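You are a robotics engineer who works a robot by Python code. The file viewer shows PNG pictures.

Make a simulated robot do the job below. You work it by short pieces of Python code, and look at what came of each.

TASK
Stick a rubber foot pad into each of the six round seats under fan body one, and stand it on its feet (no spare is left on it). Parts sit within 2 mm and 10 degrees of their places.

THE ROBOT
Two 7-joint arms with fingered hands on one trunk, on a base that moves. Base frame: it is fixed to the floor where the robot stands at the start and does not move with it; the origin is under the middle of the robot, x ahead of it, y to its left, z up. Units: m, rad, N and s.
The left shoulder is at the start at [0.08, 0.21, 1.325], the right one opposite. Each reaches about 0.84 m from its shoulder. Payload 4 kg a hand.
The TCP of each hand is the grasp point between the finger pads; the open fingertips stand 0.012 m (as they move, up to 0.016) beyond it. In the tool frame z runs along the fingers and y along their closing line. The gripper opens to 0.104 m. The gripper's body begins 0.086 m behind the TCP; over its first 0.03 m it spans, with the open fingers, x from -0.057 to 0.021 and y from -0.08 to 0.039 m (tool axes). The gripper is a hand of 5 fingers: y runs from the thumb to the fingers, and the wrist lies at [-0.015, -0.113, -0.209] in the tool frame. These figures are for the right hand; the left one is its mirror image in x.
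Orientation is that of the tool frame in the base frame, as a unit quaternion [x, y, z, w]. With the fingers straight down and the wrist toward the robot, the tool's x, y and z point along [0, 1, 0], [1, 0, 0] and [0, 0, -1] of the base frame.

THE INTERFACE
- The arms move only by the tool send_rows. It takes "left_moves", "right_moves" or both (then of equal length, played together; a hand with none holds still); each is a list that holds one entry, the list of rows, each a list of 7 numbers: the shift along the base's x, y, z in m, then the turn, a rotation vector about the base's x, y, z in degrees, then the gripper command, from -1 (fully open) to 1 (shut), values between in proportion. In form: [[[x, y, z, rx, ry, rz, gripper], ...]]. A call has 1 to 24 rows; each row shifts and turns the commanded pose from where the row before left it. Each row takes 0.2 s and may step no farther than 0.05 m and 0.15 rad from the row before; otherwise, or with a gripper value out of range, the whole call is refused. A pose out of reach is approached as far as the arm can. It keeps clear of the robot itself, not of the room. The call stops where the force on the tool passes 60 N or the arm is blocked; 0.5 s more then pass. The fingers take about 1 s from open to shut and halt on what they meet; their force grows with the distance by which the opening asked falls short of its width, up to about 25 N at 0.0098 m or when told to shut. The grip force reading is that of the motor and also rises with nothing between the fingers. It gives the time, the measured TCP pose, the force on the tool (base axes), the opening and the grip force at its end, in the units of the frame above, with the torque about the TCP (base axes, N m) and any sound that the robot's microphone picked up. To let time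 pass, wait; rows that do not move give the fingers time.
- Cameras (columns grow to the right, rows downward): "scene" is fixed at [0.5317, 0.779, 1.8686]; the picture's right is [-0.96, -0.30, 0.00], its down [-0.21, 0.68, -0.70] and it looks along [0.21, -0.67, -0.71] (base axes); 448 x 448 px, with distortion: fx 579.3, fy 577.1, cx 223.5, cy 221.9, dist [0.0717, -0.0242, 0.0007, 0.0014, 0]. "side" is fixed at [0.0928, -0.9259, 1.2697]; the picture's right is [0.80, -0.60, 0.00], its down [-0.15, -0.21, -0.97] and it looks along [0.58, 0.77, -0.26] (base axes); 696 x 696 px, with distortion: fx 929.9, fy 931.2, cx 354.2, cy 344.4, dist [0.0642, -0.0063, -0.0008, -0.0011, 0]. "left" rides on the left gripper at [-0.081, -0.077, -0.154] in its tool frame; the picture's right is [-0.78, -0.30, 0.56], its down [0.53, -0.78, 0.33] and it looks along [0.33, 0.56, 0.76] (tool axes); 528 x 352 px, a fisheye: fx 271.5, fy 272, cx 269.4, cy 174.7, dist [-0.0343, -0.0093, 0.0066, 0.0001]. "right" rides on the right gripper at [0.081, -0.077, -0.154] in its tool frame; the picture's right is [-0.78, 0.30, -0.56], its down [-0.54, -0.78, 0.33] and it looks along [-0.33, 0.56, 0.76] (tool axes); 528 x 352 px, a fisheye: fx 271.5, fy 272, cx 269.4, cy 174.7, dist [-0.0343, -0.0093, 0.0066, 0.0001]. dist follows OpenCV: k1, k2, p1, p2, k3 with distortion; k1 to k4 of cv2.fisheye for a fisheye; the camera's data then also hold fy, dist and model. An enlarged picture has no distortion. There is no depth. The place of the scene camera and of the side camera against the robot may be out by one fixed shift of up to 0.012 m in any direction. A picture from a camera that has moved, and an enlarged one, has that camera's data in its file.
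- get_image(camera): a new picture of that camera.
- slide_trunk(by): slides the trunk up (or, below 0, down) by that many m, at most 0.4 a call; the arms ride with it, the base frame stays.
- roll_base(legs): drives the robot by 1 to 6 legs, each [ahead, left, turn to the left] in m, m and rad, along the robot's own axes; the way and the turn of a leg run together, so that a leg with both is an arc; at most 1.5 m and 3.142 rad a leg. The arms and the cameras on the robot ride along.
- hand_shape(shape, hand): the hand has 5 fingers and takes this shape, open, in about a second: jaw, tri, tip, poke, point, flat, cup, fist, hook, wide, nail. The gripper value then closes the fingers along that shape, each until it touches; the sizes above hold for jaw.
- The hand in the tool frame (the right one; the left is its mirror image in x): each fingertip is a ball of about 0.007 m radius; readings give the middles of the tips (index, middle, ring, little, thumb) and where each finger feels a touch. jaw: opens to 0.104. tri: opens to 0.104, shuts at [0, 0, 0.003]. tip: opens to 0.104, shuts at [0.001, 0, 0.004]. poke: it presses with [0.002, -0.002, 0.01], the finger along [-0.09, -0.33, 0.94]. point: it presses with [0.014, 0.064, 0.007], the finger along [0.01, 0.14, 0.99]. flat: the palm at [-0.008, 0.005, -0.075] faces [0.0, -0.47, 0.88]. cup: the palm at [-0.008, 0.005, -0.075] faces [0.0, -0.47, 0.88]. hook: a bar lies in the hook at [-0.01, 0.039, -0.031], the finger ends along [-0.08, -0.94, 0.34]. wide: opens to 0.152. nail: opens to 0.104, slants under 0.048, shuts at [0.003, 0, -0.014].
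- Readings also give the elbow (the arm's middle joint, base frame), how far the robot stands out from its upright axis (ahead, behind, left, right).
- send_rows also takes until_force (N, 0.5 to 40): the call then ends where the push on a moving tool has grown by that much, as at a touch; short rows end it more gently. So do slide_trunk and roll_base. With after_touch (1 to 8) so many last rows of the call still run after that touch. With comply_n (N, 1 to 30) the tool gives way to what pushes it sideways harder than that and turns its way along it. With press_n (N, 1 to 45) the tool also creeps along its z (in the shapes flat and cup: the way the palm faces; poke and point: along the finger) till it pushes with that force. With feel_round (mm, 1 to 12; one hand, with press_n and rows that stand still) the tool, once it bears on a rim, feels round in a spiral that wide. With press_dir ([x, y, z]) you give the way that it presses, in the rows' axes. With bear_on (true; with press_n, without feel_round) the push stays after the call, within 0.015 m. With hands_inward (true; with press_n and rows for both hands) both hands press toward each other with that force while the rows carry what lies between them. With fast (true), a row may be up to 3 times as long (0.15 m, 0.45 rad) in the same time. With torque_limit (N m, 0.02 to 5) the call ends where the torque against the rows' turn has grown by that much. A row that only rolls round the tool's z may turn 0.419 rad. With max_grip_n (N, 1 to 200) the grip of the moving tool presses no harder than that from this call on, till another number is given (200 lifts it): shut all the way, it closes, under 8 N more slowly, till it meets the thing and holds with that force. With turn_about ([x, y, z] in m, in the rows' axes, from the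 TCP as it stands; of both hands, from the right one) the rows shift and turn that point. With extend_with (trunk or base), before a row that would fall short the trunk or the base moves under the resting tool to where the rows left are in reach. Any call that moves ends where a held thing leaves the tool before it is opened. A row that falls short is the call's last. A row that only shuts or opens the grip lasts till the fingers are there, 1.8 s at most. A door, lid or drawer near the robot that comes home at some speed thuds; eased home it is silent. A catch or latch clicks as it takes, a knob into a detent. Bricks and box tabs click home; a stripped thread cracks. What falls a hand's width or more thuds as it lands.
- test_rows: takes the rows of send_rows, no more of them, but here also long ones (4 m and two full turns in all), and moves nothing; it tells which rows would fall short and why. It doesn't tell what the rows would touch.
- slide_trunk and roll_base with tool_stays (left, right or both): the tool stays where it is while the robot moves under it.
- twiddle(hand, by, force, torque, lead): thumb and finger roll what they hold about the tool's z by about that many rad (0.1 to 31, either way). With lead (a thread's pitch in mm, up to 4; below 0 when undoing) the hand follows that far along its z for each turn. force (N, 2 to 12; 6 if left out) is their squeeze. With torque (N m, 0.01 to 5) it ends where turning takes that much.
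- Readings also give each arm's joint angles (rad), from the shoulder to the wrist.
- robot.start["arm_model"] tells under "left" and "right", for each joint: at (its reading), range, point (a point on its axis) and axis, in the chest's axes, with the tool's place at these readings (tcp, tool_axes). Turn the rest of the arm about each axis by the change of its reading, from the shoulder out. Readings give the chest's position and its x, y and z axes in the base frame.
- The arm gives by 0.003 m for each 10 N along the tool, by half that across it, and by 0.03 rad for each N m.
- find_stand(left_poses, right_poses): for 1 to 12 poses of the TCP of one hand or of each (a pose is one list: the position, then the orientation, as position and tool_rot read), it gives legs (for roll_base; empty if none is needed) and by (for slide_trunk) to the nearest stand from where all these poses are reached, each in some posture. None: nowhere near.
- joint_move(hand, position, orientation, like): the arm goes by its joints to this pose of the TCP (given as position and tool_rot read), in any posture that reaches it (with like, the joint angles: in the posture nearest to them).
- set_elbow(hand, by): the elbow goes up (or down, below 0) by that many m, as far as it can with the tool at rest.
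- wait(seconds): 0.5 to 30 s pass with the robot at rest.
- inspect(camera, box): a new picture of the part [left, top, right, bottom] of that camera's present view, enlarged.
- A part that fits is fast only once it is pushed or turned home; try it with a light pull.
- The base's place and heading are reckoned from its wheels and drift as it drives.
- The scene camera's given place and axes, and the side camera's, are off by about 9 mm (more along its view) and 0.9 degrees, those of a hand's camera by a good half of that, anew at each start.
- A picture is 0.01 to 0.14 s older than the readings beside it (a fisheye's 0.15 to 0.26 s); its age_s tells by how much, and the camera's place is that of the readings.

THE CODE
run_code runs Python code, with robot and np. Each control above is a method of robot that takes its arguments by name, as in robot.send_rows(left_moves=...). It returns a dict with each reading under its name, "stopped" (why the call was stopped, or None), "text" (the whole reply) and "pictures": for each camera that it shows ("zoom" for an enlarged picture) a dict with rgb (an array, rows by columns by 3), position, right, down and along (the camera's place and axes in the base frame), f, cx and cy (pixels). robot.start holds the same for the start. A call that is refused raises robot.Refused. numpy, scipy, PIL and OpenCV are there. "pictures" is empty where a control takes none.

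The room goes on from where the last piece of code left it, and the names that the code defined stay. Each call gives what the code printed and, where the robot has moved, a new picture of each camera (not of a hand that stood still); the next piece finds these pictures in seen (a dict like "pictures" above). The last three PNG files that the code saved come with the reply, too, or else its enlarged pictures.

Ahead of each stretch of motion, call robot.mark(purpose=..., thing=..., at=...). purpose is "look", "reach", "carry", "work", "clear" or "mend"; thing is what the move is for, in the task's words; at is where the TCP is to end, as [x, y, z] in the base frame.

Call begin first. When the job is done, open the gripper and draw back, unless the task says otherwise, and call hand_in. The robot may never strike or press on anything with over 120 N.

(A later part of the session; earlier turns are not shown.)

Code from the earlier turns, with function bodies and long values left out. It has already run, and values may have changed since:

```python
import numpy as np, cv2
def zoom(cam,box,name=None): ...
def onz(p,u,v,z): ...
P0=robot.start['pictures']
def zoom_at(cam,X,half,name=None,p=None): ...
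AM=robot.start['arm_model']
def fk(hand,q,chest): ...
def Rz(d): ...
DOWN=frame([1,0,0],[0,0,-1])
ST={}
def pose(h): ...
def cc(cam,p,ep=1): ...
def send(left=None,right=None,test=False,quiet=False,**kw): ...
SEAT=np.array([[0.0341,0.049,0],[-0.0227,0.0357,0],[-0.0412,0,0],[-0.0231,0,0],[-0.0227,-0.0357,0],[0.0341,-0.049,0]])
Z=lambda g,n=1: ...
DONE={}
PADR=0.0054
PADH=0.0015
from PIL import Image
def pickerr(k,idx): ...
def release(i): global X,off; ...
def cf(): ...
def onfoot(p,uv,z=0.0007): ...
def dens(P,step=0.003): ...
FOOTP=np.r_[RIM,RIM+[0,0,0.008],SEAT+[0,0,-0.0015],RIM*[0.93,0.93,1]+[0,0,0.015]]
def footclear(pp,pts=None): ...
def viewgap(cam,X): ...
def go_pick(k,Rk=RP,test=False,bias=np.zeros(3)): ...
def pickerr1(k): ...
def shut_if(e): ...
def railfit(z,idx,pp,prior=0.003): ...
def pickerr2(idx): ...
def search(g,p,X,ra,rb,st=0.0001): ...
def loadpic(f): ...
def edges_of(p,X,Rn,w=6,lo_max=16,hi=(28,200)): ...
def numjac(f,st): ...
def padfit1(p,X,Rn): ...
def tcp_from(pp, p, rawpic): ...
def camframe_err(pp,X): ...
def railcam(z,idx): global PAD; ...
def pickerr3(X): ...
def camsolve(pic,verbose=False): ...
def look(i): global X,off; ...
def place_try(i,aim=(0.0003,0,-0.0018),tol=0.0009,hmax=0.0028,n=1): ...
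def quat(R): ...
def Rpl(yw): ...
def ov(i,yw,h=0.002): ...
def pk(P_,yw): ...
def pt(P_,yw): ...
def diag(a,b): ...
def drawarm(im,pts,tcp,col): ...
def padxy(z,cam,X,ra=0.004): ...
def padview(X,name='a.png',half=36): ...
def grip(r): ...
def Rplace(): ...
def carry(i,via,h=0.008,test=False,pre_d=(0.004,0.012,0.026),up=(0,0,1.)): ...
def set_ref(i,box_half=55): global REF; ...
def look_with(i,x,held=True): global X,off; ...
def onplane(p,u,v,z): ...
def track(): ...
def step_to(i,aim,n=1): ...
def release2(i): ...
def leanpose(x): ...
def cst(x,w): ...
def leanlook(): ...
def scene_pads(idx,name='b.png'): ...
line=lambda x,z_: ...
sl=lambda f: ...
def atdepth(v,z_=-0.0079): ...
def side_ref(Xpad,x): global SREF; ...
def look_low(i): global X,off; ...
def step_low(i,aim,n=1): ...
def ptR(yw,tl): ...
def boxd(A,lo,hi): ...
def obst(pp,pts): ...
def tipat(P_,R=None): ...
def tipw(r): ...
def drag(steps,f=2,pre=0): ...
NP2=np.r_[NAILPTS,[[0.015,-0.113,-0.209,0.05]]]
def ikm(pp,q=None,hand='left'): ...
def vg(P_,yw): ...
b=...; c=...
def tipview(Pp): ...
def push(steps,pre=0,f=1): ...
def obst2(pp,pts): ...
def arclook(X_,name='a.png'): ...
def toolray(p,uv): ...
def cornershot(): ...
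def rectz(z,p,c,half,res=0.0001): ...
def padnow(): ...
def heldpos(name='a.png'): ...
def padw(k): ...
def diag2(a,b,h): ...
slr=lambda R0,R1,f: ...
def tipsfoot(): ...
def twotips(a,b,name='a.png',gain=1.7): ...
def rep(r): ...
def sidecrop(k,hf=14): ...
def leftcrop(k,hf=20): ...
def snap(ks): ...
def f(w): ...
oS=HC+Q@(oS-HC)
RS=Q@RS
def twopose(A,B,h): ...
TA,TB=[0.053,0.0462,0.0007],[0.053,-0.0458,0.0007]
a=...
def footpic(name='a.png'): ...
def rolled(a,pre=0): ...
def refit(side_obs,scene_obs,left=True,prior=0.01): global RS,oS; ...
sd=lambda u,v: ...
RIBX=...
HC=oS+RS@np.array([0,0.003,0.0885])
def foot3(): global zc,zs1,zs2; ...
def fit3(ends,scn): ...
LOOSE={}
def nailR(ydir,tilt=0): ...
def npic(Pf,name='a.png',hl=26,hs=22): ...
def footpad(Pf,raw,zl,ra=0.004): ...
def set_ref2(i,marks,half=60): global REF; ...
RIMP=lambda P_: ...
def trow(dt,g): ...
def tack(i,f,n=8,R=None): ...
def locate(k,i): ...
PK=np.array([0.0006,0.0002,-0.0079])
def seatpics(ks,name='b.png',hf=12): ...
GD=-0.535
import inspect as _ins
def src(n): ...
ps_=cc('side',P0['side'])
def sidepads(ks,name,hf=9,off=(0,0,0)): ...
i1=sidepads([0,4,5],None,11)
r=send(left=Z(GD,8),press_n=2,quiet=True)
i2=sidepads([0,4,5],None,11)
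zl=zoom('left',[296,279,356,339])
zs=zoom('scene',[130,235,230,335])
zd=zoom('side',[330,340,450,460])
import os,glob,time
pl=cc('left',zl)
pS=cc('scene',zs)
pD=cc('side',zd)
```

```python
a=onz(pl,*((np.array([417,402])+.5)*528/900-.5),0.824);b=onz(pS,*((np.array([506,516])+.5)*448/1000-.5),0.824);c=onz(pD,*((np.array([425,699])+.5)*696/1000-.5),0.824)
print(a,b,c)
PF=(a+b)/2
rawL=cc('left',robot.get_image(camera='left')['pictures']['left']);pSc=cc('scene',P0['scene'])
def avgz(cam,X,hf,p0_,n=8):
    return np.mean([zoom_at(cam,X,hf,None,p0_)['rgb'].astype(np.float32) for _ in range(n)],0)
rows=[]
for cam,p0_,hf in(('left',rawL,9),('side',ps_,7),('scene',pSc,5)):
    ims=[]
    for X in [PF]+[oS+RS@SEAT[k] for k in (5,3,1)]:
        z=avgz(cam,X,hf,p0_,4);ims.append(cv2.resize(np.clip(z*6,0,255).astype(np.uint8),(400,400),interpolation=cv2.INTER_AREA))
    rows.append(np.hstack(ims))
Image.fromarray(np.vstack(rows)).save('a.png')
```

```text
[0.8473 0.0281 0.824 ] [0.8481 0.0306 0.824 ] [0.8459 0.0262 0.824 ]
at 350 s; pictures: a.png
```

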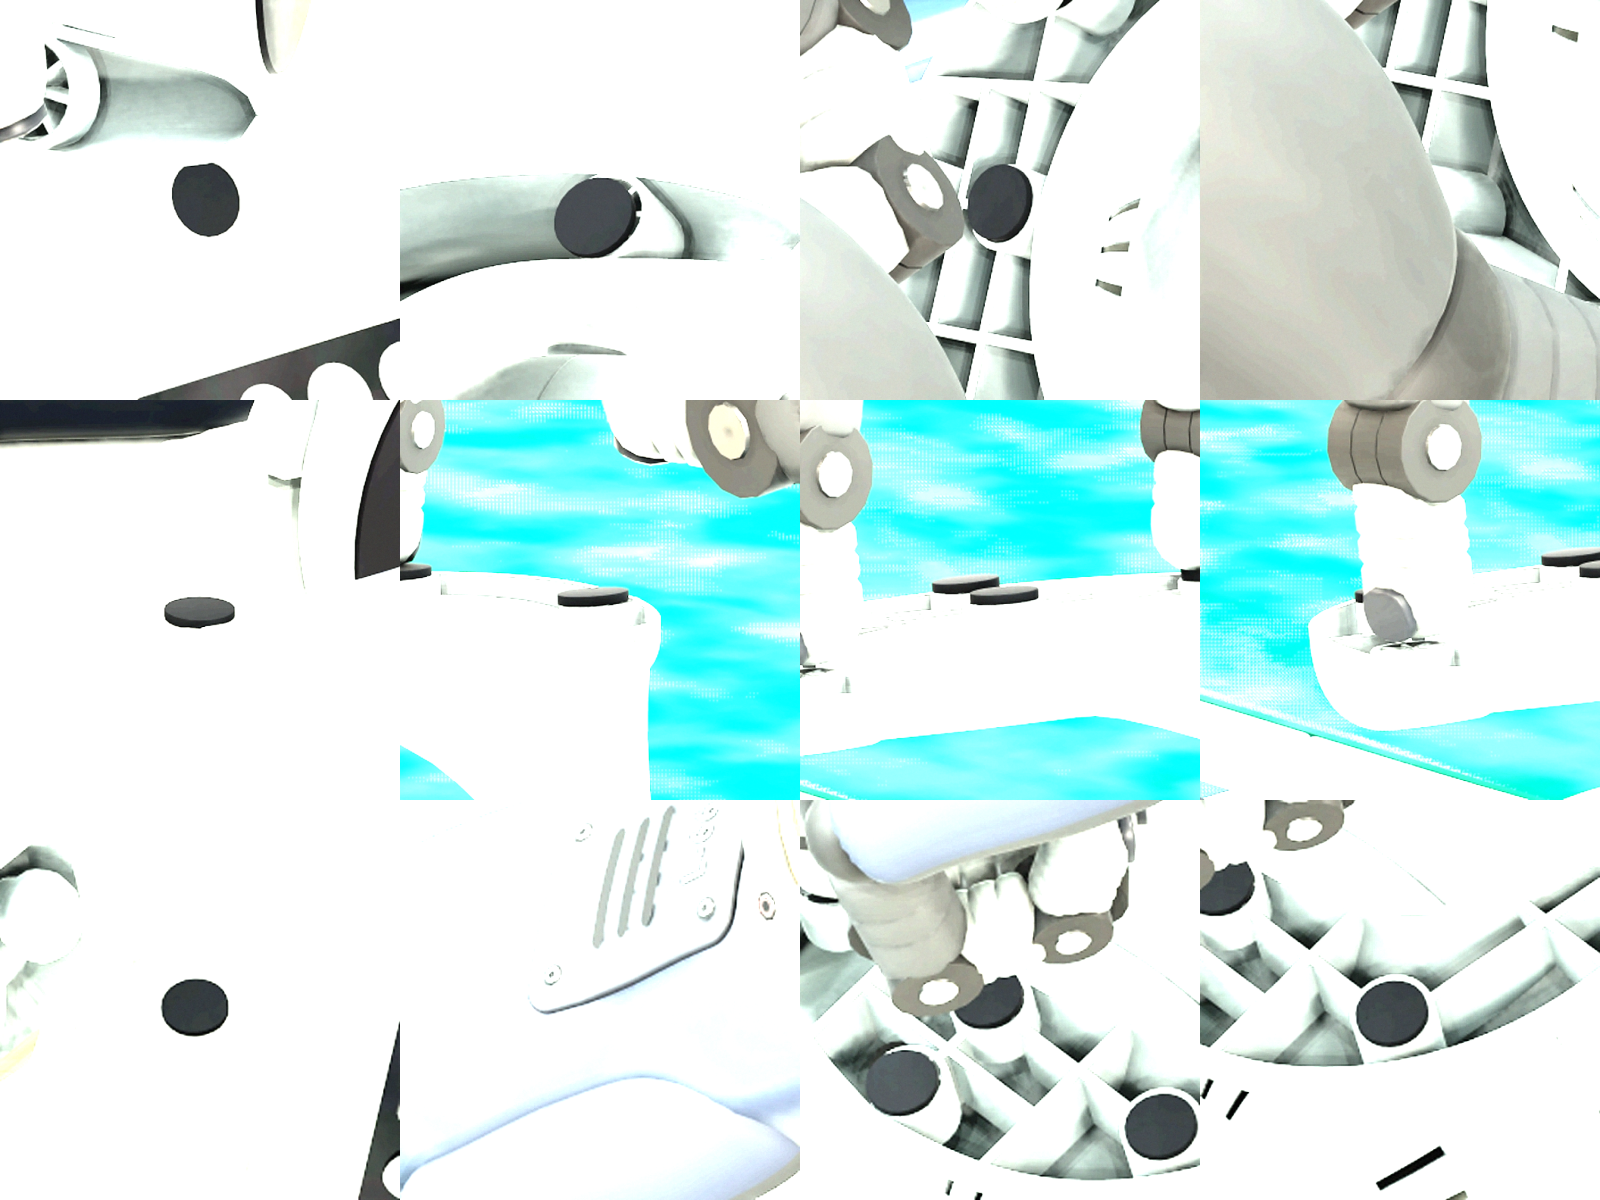

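```python
import linecache,re
ks=sorted([k for k in linecache.cache if re.match(r'code\d+$',k)],key=lambda k:int(k[4:]))
print(len(ks))
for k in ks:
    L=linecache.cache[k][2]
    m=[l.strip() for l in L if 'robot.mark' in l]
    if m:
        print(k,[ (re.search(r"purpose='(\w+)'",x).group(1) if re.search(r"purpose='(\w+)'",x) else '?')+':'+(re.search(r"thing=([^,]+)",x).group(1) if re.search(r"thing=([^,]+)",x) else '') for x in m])
rows=[]
for cam,p0_,hf,cr in(('left',rawL,9,0.13),('side',ps_,7,0.12),('scene',pSc,5,0.12)):
    ims=[]
    for X in [PF]+[oS+RS@SEAT[k] for k in (5,3,2)]:
        z=avgz(cam,X,hf,p0_,8);n=z.shape[0];h=int(n*cr);z=z[n//2-h:n//2+h,n//2-h:n//2+h]
        ims.append(cv2.resize(np.clip(z*7,0,255).astype(np.uint8),(400,400),interpolation=cv2.INTER_CUBIC))
    rows.append(np.hstack(ims))
Image.fromarray(np.vstack(rows)).save('a.png')
```

```text
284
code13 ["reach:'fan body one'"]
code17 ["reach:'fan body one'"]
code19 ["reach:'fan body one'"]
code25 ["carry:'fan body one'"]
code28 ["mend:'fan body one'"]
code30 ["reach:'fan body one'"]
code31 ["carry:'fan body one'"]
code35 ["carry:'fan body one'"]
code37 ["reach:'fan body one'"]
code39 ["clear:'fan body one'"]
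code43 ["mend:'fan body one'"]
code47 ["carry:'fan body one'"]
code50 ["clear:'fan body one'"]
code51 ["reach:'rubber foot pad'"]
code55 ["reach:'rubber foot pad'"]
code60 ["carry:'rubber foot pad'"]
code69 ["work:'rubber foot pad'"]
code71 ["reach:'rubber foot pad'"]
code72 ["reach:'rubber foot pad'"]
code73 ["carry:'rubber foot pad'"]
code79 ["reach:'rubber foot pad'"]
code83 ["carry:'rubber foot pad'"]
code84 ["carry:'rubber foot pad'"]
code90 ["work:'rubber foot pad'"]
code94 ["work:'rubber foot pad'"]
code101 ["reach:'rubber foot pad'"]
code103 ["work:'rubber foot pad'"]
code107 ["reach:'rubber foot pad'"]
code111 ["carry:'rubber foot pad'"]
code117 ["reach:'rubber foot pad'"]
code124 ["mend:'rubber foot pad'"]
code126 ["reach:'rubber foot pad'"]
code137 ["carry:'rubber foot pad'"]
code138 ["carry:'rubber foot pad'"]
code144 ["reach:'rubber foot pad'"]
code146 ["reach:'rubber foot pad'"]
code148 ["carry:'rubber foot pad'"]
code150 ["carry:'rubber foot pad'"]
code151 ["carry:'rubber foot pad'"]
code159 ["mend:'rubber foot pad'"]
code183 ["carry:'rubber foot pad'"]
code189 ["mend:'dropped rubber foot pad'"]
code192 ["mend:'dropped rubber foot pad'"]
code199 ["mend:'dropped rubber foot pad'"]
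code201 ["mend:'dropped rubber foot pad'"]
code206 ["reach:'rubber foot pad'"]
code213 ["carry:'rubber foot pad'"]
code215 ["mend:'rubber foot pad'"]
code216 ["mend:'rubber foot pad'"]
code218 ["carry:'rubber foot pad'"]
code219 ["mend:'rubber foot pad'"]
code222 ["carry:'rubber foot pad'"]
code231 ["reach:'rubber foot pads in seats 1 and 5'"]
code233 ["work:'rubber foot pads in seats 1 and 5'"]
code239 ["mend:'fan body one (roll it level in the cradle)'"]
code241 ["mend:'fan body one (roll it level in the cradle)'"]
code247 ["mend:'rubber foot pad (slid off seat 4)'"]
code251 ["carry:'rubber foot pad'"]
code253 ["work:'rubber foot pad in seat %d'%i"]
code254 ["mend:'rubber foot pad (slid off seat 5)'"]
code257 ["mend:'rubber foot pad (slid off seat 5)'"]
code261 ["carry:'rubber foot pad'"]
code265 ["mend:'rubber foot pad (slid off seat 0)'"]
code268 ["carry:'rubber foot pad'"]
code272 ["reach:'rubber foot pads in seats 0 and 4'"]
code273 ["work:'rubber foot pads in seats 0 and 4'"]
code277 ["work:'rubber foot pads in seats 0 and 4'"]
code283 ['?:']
at 350 s; pictures: a.png
```

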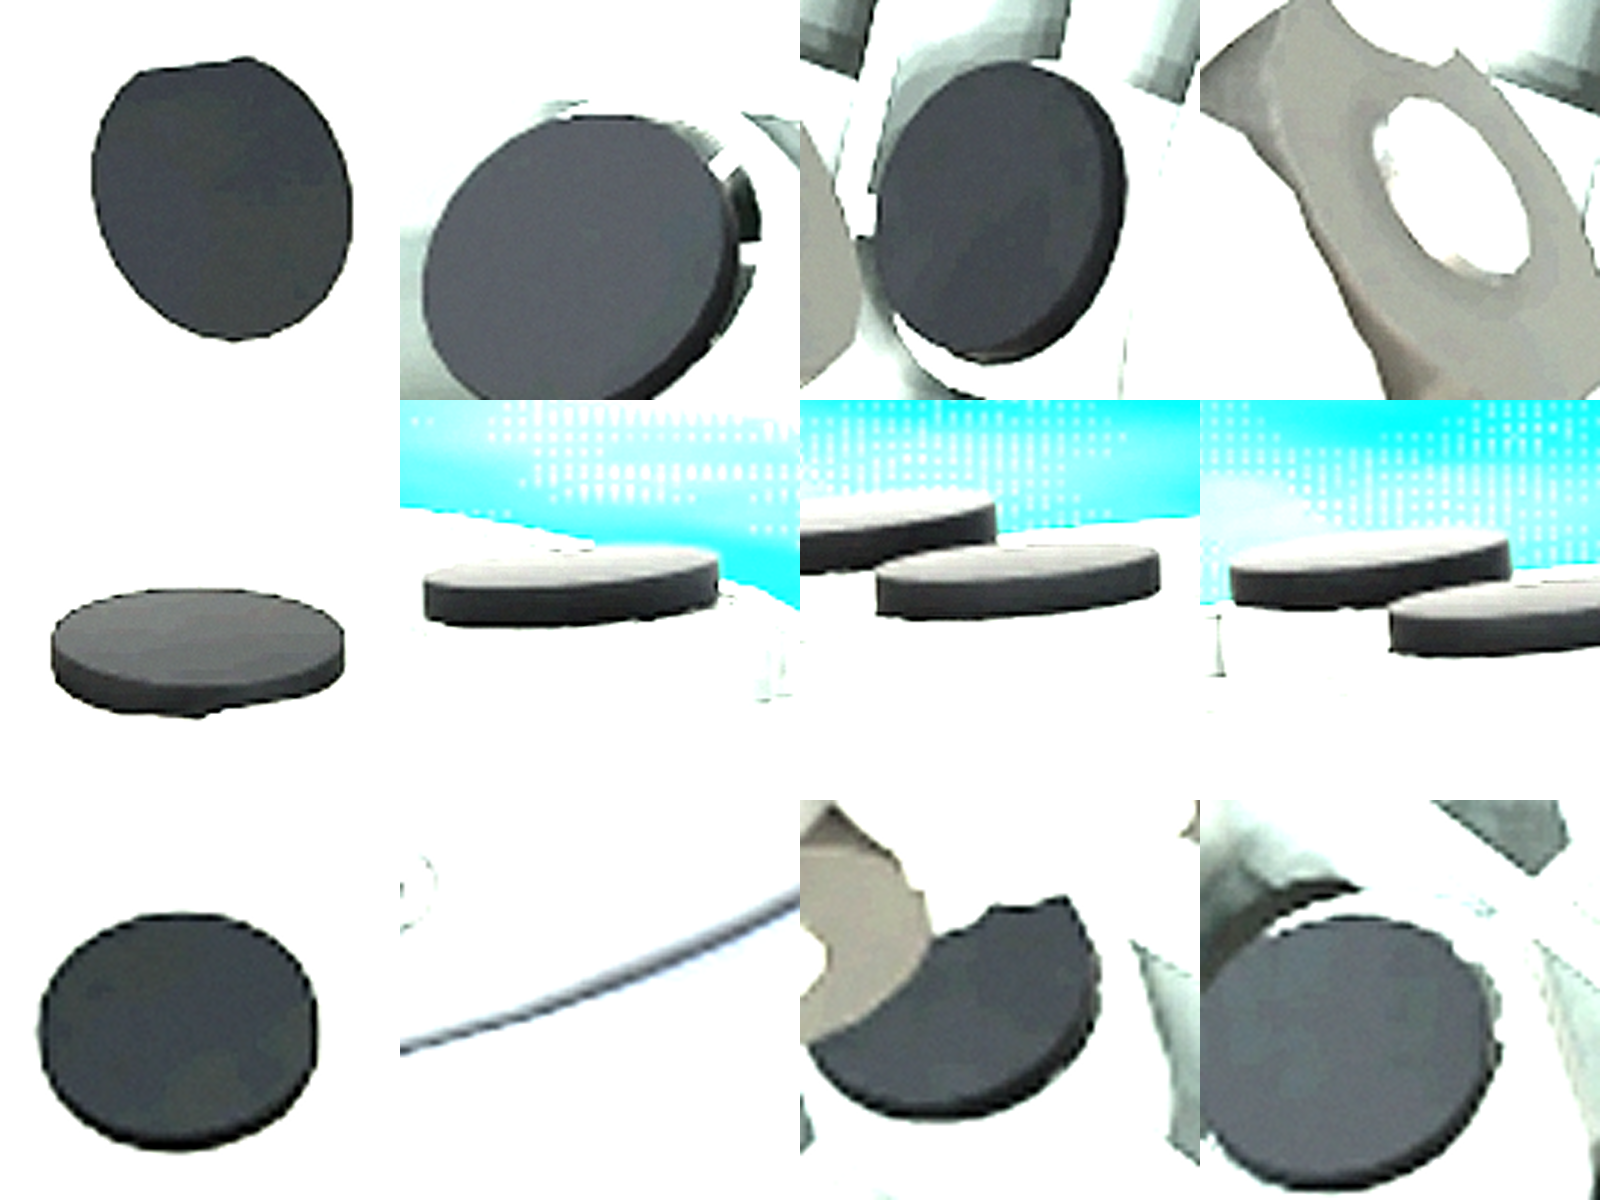

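```python
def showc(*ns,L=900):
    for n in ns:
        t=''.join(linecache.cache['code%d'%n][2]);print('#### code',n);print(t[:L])
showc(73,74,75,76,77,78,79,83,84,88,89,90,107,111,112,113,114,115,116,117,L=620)
print(LOOSE)
```

```text
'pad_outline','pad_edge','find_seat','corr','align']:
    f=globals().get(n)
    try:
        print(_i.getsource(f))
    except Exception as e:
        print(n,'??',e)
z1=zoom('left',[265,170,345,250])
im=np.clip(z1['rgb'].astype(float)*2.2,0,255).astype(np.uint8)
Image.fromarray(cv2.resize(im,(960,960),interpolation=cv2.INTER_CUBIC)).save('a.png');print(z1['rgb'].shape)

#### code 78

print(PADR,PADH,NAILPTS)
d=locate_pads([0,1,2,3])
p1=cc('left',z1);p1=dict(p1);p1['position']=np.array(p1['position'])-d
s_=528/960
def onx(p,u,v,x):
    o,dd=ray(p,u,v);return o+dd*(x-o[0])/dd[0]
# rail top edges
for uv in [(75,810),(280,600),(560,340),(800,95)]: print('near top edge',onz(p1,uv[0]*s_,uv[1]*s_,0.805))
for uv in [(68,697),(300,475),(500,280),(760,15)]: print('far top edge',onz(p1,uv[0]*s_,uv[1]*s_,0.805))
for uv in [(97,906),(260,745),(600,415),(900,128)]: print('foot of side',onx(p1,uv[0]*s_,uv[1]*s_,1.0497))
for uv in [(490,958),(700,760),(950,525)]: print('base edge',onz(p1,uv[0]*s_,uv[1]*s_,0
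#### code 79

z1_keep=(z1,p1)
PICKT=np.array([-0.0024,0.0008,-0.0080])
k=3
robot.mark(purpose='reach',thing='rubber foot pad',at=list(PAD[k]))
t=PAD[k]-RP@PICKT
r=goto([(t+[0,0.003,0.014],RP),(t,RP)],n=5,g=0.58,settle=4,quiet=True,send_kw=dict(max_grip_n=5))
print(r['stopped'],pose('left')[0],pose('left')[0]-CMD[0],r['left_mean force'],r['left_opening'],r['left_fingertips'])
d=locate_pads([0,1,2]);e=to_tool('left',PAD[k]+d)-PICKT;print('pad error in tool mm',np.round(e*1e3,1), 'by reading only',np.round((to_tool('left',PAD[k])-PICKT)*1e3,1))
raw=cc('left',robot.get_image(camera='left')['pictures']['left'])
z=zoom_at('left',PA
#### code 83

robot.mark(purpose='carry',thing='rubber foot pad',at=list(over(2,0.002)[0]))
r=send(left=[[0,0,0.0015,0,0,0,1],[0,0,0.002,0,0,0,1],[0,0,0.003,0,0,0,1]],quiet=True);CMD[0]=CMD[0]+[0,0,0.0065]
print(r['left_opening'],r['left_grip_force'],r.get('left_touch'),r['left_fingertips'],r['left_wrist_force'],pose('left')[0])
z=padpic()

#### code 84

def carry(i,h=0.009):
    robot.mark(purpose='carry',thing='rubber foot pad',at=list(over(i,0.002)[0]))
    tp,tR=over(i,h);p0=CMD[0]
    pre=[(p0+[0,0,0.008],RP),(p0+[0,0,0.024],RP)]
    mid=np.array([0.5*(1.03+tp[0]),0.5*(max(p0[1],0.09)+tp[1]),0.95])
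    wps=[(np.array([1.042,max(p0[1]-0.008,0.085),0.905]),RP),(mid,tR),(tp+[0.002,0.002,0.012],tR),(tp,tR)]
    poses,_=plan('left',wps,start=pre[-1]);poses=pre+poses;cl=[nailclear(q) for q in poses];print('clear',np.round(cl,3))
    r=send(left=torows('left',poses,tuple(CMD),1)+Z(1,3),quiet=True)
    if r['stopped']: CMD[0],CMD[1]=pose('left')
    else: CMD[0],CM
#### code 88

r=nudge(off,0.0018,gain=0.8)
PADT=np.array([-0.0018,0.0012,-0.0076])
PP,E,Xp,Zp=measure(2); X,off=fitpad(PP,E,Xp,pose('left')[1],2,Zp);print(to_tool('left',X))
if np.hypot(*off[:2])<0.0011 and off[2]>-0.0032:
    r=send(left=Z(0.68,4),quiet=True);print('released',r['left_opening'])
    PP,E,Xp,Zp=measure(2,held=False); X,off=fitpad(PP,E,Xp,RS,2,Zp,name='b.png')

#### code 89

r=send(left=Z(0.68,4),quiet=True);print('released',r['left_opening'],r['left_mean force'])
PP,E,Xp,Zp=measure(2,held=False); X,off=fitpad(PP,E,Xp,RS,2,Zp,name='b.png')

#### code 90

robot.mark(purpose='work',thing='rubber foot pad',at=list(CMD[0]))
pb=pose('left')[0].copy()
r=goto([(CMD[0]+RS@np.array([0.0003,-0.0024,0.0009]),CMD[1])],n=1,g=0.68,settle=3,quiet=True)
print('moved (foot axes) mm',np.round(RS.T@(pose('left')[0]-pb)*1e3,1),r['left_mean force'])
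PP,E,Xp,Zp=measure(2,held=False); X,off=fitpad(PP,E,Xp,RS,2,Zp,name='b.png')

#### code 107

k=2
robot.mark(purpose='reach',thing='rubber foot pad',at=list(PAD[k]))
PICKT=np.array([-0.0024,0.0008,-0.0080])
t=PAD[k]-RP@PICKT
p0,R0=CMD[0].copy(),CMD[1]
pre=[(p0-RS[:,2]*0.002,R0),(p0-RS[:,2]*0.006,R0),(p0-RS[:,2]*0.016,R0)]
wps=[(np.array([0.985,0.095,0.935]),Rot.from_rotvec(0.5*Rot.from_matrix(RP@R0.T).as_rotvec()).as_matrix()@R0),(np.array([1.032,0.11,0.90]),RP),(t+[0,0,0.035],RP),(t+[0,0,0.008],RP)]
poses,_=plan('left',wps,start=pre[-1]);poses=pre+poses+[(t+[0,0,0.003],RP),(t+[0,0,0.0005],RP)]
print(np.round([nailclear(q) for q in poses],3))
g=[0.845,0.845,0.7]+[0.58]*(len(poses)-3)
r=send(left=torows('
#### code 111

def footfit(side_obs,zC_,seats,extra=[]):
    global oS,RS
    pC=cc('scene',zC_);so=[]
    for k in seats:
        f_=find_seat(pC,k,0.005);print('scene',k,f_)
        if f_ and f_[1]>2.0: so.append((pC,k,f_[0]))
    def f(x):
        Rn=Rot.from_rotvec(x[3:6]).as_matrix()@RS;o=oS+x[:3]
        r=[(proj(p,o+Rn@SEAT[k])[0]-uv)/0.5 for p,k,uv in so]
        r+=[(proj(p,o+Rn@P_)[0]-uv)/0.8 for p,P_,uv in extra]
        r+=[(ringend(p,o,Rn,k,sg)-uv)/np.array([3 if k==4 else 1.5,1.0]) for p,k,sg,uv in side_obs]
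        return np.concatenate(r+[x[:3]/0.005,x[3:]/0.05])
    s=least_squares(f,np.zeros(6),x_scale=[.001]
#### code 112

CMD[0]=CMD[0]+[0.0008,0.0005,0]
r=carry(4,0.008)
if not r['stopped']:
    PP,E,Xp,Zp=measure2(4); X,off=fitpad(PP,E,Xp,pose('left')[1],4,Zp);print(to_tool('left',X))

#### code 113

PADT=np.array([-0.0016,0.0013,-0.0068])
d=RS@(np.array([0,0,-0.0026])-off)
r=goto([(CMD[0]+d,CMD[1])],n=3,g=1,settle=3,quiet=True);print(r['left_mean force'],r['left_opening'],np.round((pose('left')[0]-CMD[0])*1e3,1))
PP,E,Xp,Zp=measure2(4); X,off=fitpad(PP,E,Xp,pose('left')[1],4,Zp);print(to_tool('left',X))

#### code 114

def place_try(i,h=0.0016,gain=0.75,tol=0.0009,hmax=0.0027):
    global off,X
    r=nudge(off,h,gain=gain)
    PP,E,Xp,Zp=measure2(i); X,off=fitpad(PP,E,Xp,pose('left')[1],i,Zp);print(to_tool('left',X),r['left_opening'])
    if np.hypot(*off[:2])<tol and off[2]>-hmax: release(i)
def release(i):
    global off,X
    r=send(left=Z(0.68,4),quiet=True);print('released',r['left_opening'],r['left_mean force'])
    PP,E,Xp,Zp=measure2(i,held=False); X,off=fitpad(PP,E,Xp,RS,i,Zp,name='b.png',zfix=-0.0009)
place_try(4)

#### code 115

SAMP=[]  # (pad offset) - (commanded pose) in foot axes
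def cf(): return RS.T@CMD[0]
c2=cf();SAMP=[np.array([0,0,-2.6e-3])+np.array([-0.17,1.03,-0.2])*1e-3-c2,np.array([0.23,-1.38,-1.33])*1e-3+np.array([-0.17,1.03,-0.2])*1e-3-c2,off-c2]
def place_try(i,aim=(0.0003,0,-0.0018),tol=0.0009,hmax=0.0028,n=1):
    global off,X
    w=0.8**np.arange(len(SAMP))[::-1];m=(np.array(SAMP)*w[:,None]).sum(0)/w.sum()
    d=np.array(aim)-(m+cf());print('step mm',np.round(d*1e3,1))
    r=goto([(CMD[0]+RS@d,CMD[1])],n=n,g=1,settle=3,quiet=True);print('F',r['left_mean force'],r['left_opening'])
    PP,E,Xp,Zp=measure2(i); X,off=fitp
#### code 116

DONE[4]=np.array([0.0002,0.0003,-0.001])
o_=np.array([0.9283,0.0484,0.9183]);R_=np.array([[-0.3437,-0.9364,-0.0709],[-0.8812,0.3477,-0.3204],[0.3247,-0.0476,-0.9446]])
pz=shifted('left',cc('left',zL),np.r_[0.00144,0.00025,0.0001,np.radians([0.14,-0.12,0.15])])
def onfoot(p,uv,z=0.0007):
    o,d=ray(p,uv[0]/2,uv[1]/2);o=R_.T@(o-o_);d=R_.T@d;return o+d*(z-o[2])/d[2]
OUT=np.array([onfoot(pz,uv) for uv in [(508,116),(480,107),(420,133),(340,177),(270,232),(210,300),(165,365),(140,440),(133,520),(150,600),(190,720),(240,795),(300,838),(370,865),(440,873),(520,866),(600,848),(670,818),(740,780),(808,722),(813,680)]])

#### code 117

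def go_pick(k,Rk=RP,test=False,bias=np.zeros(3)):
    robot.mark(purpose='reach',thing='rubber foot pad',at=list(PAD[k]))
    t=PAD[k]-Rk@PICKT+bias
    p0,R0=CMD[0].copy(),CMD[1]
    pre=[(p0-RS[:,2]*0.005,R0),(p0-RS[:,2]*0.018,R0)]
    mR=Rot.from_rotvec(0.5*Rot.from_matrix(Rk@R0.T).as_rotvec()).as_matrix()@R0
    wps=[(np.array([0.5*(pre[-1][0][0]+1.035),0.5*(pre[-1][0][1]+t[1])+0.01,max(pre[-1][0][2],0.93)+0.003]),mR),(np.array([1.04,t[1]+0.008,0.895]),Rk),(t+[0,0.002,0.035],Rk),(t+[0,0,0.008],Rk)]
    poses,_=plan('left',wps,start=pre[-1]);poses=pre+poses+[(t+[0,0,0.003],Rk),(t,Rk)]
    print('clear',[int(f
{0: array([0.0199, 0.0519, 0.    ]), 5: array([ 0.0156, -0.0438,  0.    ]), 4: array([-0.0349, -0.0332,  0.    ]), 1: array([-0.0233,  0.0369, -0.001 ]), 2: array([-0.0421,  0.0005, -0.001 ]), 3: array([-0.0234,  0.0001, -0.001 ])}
at 350 s; pictures: none, as the robot has not moved
```

```python
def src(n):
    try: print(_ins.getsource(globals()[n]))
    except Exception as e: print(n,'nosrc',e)
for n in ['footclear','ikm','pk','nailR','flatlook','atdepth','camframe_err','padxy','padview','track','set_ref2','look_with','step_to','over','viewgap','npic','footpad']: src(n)
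print(np.round(NP2*1e3).astype(int).tolist());print(PADR,PADH,PK,HC)
```

```text
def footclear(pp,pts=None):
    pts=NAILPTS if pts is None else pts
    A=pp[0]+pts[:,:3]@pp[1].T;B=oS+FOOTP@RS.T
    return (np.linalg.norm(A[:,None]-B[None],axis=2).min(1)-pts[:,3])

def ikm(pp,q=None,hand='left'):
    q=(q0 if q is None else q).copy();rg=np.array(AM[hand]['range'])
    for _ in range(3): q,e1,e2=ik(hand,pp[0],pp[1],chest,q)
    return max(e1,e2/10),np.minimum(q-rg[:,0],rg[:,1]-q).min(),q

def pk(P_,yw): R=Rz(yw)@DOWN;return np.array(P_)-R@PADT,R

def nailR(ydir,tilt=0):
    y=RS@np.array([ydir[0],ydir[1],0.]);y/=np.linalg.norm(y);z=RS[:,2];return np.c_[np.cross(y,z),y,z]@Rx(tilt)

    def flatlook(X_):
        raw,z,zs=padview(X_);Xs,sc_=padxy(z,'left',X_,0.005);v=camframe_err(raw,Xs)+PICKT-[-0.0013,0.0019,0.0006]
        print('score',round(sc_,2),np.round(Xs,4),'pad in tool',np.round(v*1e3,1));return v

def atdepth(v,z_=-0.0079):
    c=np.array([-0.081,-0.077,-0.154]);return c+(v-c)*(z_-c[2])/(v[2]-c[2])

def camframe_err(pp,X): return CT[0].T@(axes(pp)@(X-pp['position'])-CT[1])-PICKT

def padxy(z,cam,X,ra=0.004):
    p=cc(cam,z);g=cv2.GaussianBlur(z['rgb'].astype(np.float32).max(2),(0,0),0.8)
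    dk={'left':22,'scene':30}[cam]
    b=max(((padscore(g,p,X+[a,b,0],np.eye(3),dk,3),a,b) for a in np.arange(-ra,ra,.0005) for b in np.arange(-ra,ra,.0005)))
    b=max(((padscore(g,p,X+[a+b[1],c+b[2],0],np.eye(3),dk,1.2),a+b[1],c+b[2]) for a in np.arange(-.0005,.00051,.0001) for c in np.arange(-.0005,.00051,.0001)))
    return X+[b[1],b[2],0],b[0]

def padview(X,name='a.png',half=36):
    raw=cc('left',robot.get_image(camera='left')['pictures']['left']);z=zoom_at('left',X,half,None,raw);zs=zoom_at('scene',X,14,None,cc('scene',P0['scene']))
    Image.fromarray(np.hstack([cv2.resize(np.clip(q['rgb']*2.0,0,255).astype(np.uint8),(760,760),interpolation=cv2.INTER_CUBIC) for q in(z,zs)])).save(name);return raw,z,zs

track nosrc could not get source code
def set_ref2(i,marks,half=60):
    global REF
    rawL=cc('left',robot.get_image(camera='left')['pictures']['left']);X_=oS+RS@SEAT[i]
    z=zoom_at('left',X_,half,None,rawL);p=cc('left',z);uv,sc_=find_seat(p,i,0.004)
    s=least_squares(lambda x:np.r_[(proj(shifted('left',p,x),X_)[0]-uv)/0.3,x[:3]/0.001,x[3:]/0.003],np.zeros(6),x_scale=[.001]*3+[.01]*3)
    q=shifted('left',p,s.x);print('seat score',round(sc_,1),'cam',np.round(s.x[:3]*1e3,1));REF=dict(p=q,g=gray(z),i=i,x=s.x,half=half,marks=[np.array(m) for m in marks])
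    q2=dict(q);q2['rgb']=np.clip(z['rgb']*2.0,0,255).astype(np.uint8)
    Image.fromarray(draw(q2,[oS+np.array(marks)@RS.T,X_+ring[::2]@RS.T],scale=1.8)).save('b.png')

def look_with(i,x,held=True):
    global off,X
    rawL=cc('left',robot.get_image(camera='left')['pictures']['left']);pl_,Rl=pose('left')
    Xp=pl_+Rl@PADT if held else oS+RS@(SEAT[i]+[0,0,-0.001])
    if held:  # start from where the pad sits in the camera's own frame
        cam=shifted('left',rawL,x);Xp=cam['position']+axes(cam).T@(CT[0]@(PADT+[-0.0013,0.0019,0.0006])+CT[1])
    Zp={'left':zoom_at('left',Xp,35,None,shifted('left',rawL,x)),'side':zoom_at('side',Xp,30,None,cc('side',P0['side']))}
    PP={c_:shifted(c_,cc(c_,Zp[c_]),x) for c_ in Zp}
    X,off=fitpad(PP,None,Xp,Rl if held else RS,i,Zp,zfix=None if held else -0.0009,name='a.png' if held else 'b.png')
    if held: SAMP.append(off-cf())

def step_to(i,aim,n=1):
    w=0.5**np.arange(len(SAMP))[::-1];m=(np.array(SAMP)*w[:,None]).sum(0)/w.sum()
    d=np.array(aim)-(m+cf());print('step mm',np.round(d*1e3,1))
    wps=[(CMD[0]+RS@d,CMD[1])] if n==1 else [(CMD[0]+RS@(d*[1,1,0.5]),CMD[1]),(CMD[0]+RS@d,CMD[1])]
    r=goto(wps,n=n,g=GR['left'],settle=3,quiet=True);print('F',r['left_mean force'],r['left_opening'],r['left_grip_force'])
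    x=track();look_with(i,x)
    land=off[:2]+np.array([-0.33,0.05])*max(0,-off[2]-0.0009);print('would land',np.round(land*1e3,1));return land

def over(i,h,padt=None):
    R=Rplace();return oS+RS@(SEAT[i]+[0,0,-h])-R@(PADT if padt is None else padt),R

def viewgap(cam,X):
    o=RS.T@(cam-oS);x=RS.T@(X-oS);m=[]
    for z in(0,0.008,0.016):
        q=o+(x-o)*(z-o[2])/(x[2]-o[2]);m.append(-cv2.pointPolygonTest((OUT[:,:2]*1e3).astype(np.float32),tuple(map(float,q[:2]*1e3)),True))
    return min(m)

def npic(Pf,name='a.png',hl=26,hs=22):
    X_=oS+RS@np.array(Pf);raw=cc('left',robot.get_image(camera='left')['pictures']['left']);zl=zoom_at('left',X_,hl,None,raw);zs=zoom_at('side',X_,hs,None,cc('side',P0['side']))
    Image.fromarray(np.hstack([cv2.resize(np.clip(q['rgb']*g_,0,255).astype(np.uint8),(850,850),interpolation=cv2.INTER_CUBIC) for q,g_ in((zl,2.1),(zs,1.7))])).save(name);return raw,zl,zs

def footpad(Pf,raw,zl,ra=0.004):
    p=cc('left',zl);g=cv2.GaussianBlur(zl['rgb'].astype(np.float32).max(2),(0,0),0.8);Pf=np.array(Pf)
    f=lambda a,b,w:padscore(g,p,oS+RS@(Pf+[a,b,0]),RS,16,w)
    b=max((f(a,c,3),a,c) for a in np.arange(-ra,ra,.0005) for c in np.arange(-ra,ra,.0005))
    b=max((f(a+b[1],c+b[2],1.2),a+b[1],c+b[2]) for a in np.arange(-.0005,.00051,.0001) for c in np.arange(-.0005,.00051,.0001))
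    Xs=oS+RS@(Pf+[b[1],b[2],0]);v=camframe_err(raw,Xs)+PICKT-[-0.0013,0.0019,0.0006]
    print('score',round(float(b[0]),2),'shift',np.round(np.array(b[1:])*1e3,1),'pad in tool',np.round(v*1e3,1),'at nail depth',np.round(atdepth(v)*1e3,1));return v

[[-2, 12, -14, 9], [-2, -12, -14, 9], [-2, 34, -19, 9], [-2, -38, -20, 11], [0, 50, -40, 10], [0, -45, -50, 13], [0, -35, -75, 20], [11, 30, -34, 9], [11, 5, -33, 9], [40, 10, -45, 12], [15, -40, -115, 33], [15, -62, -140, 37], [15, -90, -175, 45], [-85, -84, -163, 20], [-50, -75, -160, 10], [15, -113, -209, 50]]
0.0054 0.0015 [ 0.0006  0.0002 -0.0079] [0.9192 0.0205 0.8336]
at 350 s; pictures: none, as the robot has not moved
```

```python
q0=np.array(ST['left_joint angles']);chest=np.array(ST['chest position'])
print(np.round(np.array(AM['left']['range']),2).tolist())
PF=np.array([0.8475,0.029,0.823])
q=q0.copy()
for yw in(-10,10,30,45,60,75,90,105):
    R=Rz(yw)@DOWN;t=PF-R@PK
    e,m,q=ikm((t,R),q);d=obst2((t,R),NP2)
    _,_,pts=fk('left',q,chest)
    print(yw,round(e,4),round(m,2),np.round(q,2),{k:int(v*1e3) for k,v in d.items() if k in('foot','head')},'elbow',np.round(pts[3],2))
foot3()
```

```text
[[-1.87, 1.87], [-1.15, 2.16], [-2.57, 2.57], [0.03, 2.57], [-2.86, 2.86], [-2.01, 2.01], [-3.0, 3.0]]
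-10 0.0 0.74 [-0.43  0.   -0.18  1.83 -0.27 -1.24  0.45] {'foot': 21, 'head': -34} elbow [0.51 0.23 0.93]
10 0.0 0.58 [-0.53  0.07 -0.22  1.76 -0.49 -1.43  0.9 ] {'foot': 22, 'head': -30} elbow [0.53 0.22 0.93]
30 0.0 0.36 [-0.67  0.18 -0.16  1.64 -0.6  -1.65  1.25] {'foot': 18, 'head': -17} elbow [0.55 0.2  0.93]
45 0.0 0.23 [-0.87  0.28  0.05  1.53 -0.68 -1.78  1.45] {'foot': 14, 'head': -9} elbow [0.56 0.17 0.93]
60 0.0 0.17 [-1.15  0.4   0.45  1.41 -0.83 -1.84  1.59] {'foot': 8, 'head': -1} elbow [0.55 0.12 0.94]
75 0.0 0.23 [-1.38  0.62  0.95  1.29 -1.14 -1.78  1.69] {'foot': 0, 'head': 4} elbow [0.54 0.05 0.98]
90 0.0 0.34 [-1.4   0.9   1.36  1.16 -1.5  -1.66  1.85] {'foot': -6, 'head': 4} elbow [ 0.54 -0.02  1.04]
105 0.0 0.38 [-1.3   1.1   1.61  1.05 -1.74 -1.62  2.08] {'foot': -14, 'head': -1} elbow [ 0.57 -0.05  1.09]
at 350 s; pictures: a.png, b.png
```

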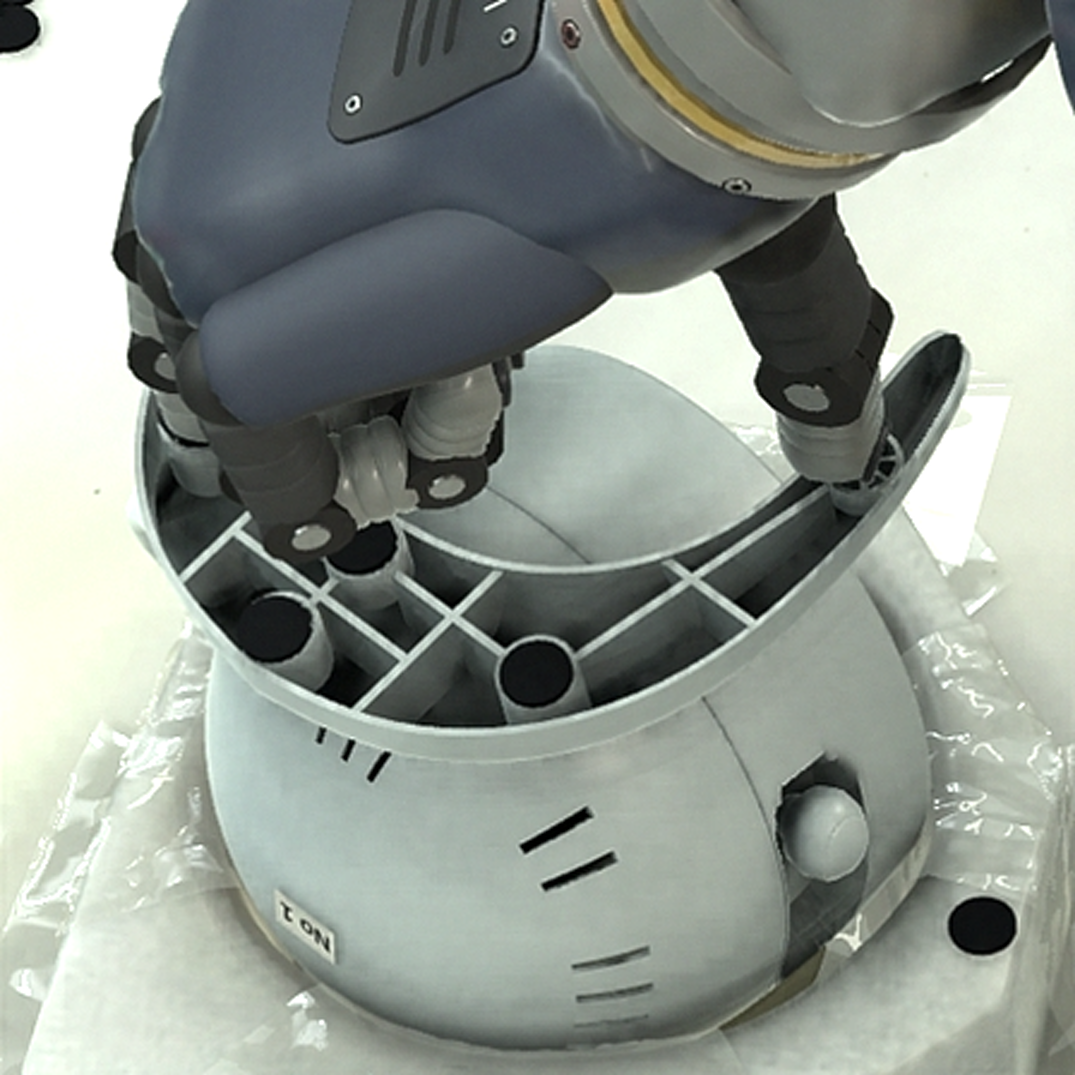

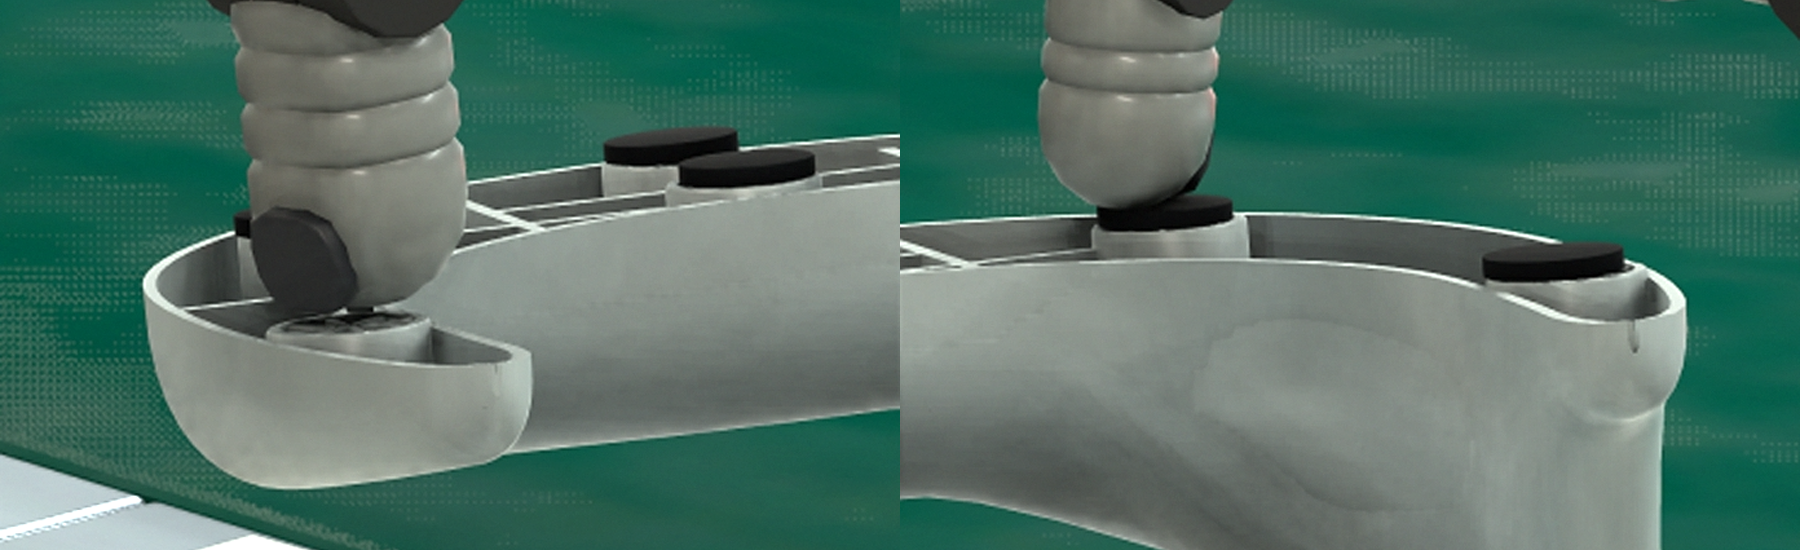

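```python
def padshot(k,hf=7,n=4):
    z=avgz('side',oS+RS@SEAT[k],hf,ps_,n);N=z.shape[0];h=int(N*0.2);z=z[N//2-h:N//2+h,N//2-h:N//2+h]
    raw=cc('left',robot.get_image(camera='left')['pictures']['left']);y=avgz('left',oS+RS@SEAT[k],9,raw,2);N=y.shape[0];h=int(N*0.26);y=y[N//2-h:N//2+h,N//2-h:N//2+h]
    return np.hstack([cv2.resize(np.clip(q*g_,0,255).astype(np.uint8),(700,700),interpolation=cv2.INTER_CUBIC) for q,g_ in((z,1.8),(y,2.4))])
b4=padshot(4)
robot.mark(purpose='work',thing='rubber foot pad in seat 4 (try its hold)',at=[float(a) for a in pose('left')[0]-RS[:,1]*0.0014])
d=-RS[:,1]*0.0007
r=send(left=Z(GD,1)+[[float(d[0]),float(d[1]),float(d[2]),0,0,0,GD]]*2+Z(GD,5),press_n=2,quiet=True);rep(r)
a4=padshot(4)
Image.fromarray(np.vstack([b4,a4])).save('a.png')
```

```text
None F foot [-0.6  0.4 -2.4] torque tool [-0.07 -0.   -0.02] open 0.0784 tcp foot [  5.9   7.6 -12.1]
  touch foot [-18.4 -37.3  -1.3]
at 352 s; pictures: scene, side, a.png
```

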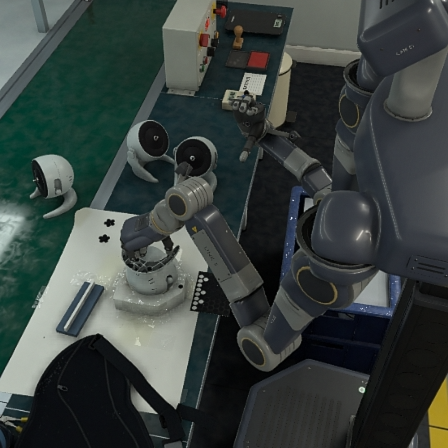

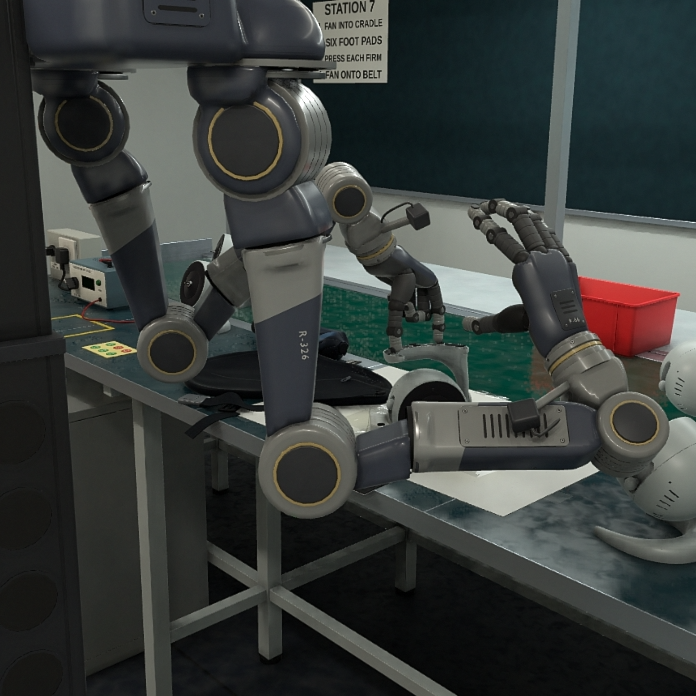

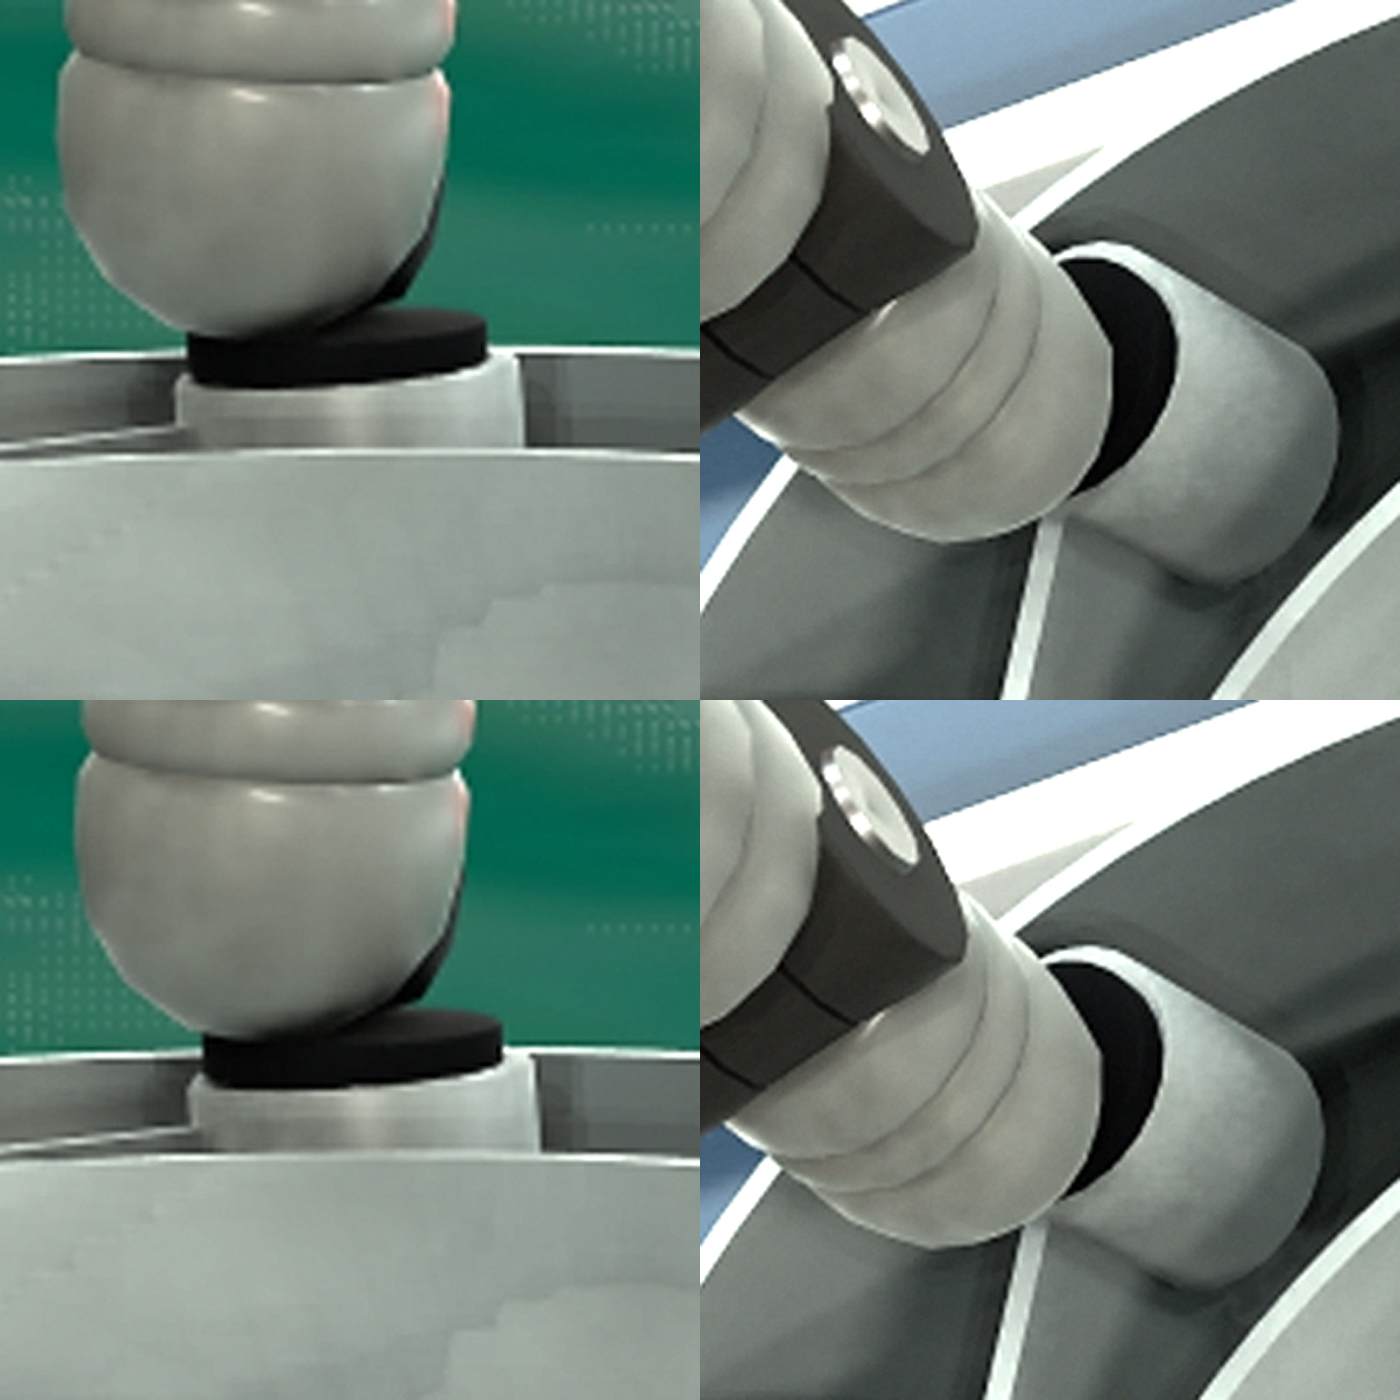

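```python
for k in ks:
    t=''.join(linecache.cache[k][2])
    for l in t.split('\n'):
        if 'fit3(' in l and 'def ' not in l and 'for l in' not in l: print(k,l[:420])
print(TA,TB,FOOTP.shape,RIBX)
foot3()
```

```text
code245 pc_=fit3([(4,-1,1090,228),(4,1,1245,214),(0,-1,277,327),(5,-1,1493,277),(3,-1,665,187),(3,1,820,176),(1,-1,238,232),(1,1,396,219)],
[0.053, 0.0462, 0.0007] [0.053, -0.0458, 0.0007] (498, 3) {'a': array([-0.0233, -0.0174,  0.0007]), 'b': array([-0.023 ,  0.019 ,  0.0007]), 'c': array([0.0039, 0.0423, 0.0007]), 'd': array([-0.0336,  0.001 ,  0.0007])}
at 352 s; pictures: a.png, b.png
```

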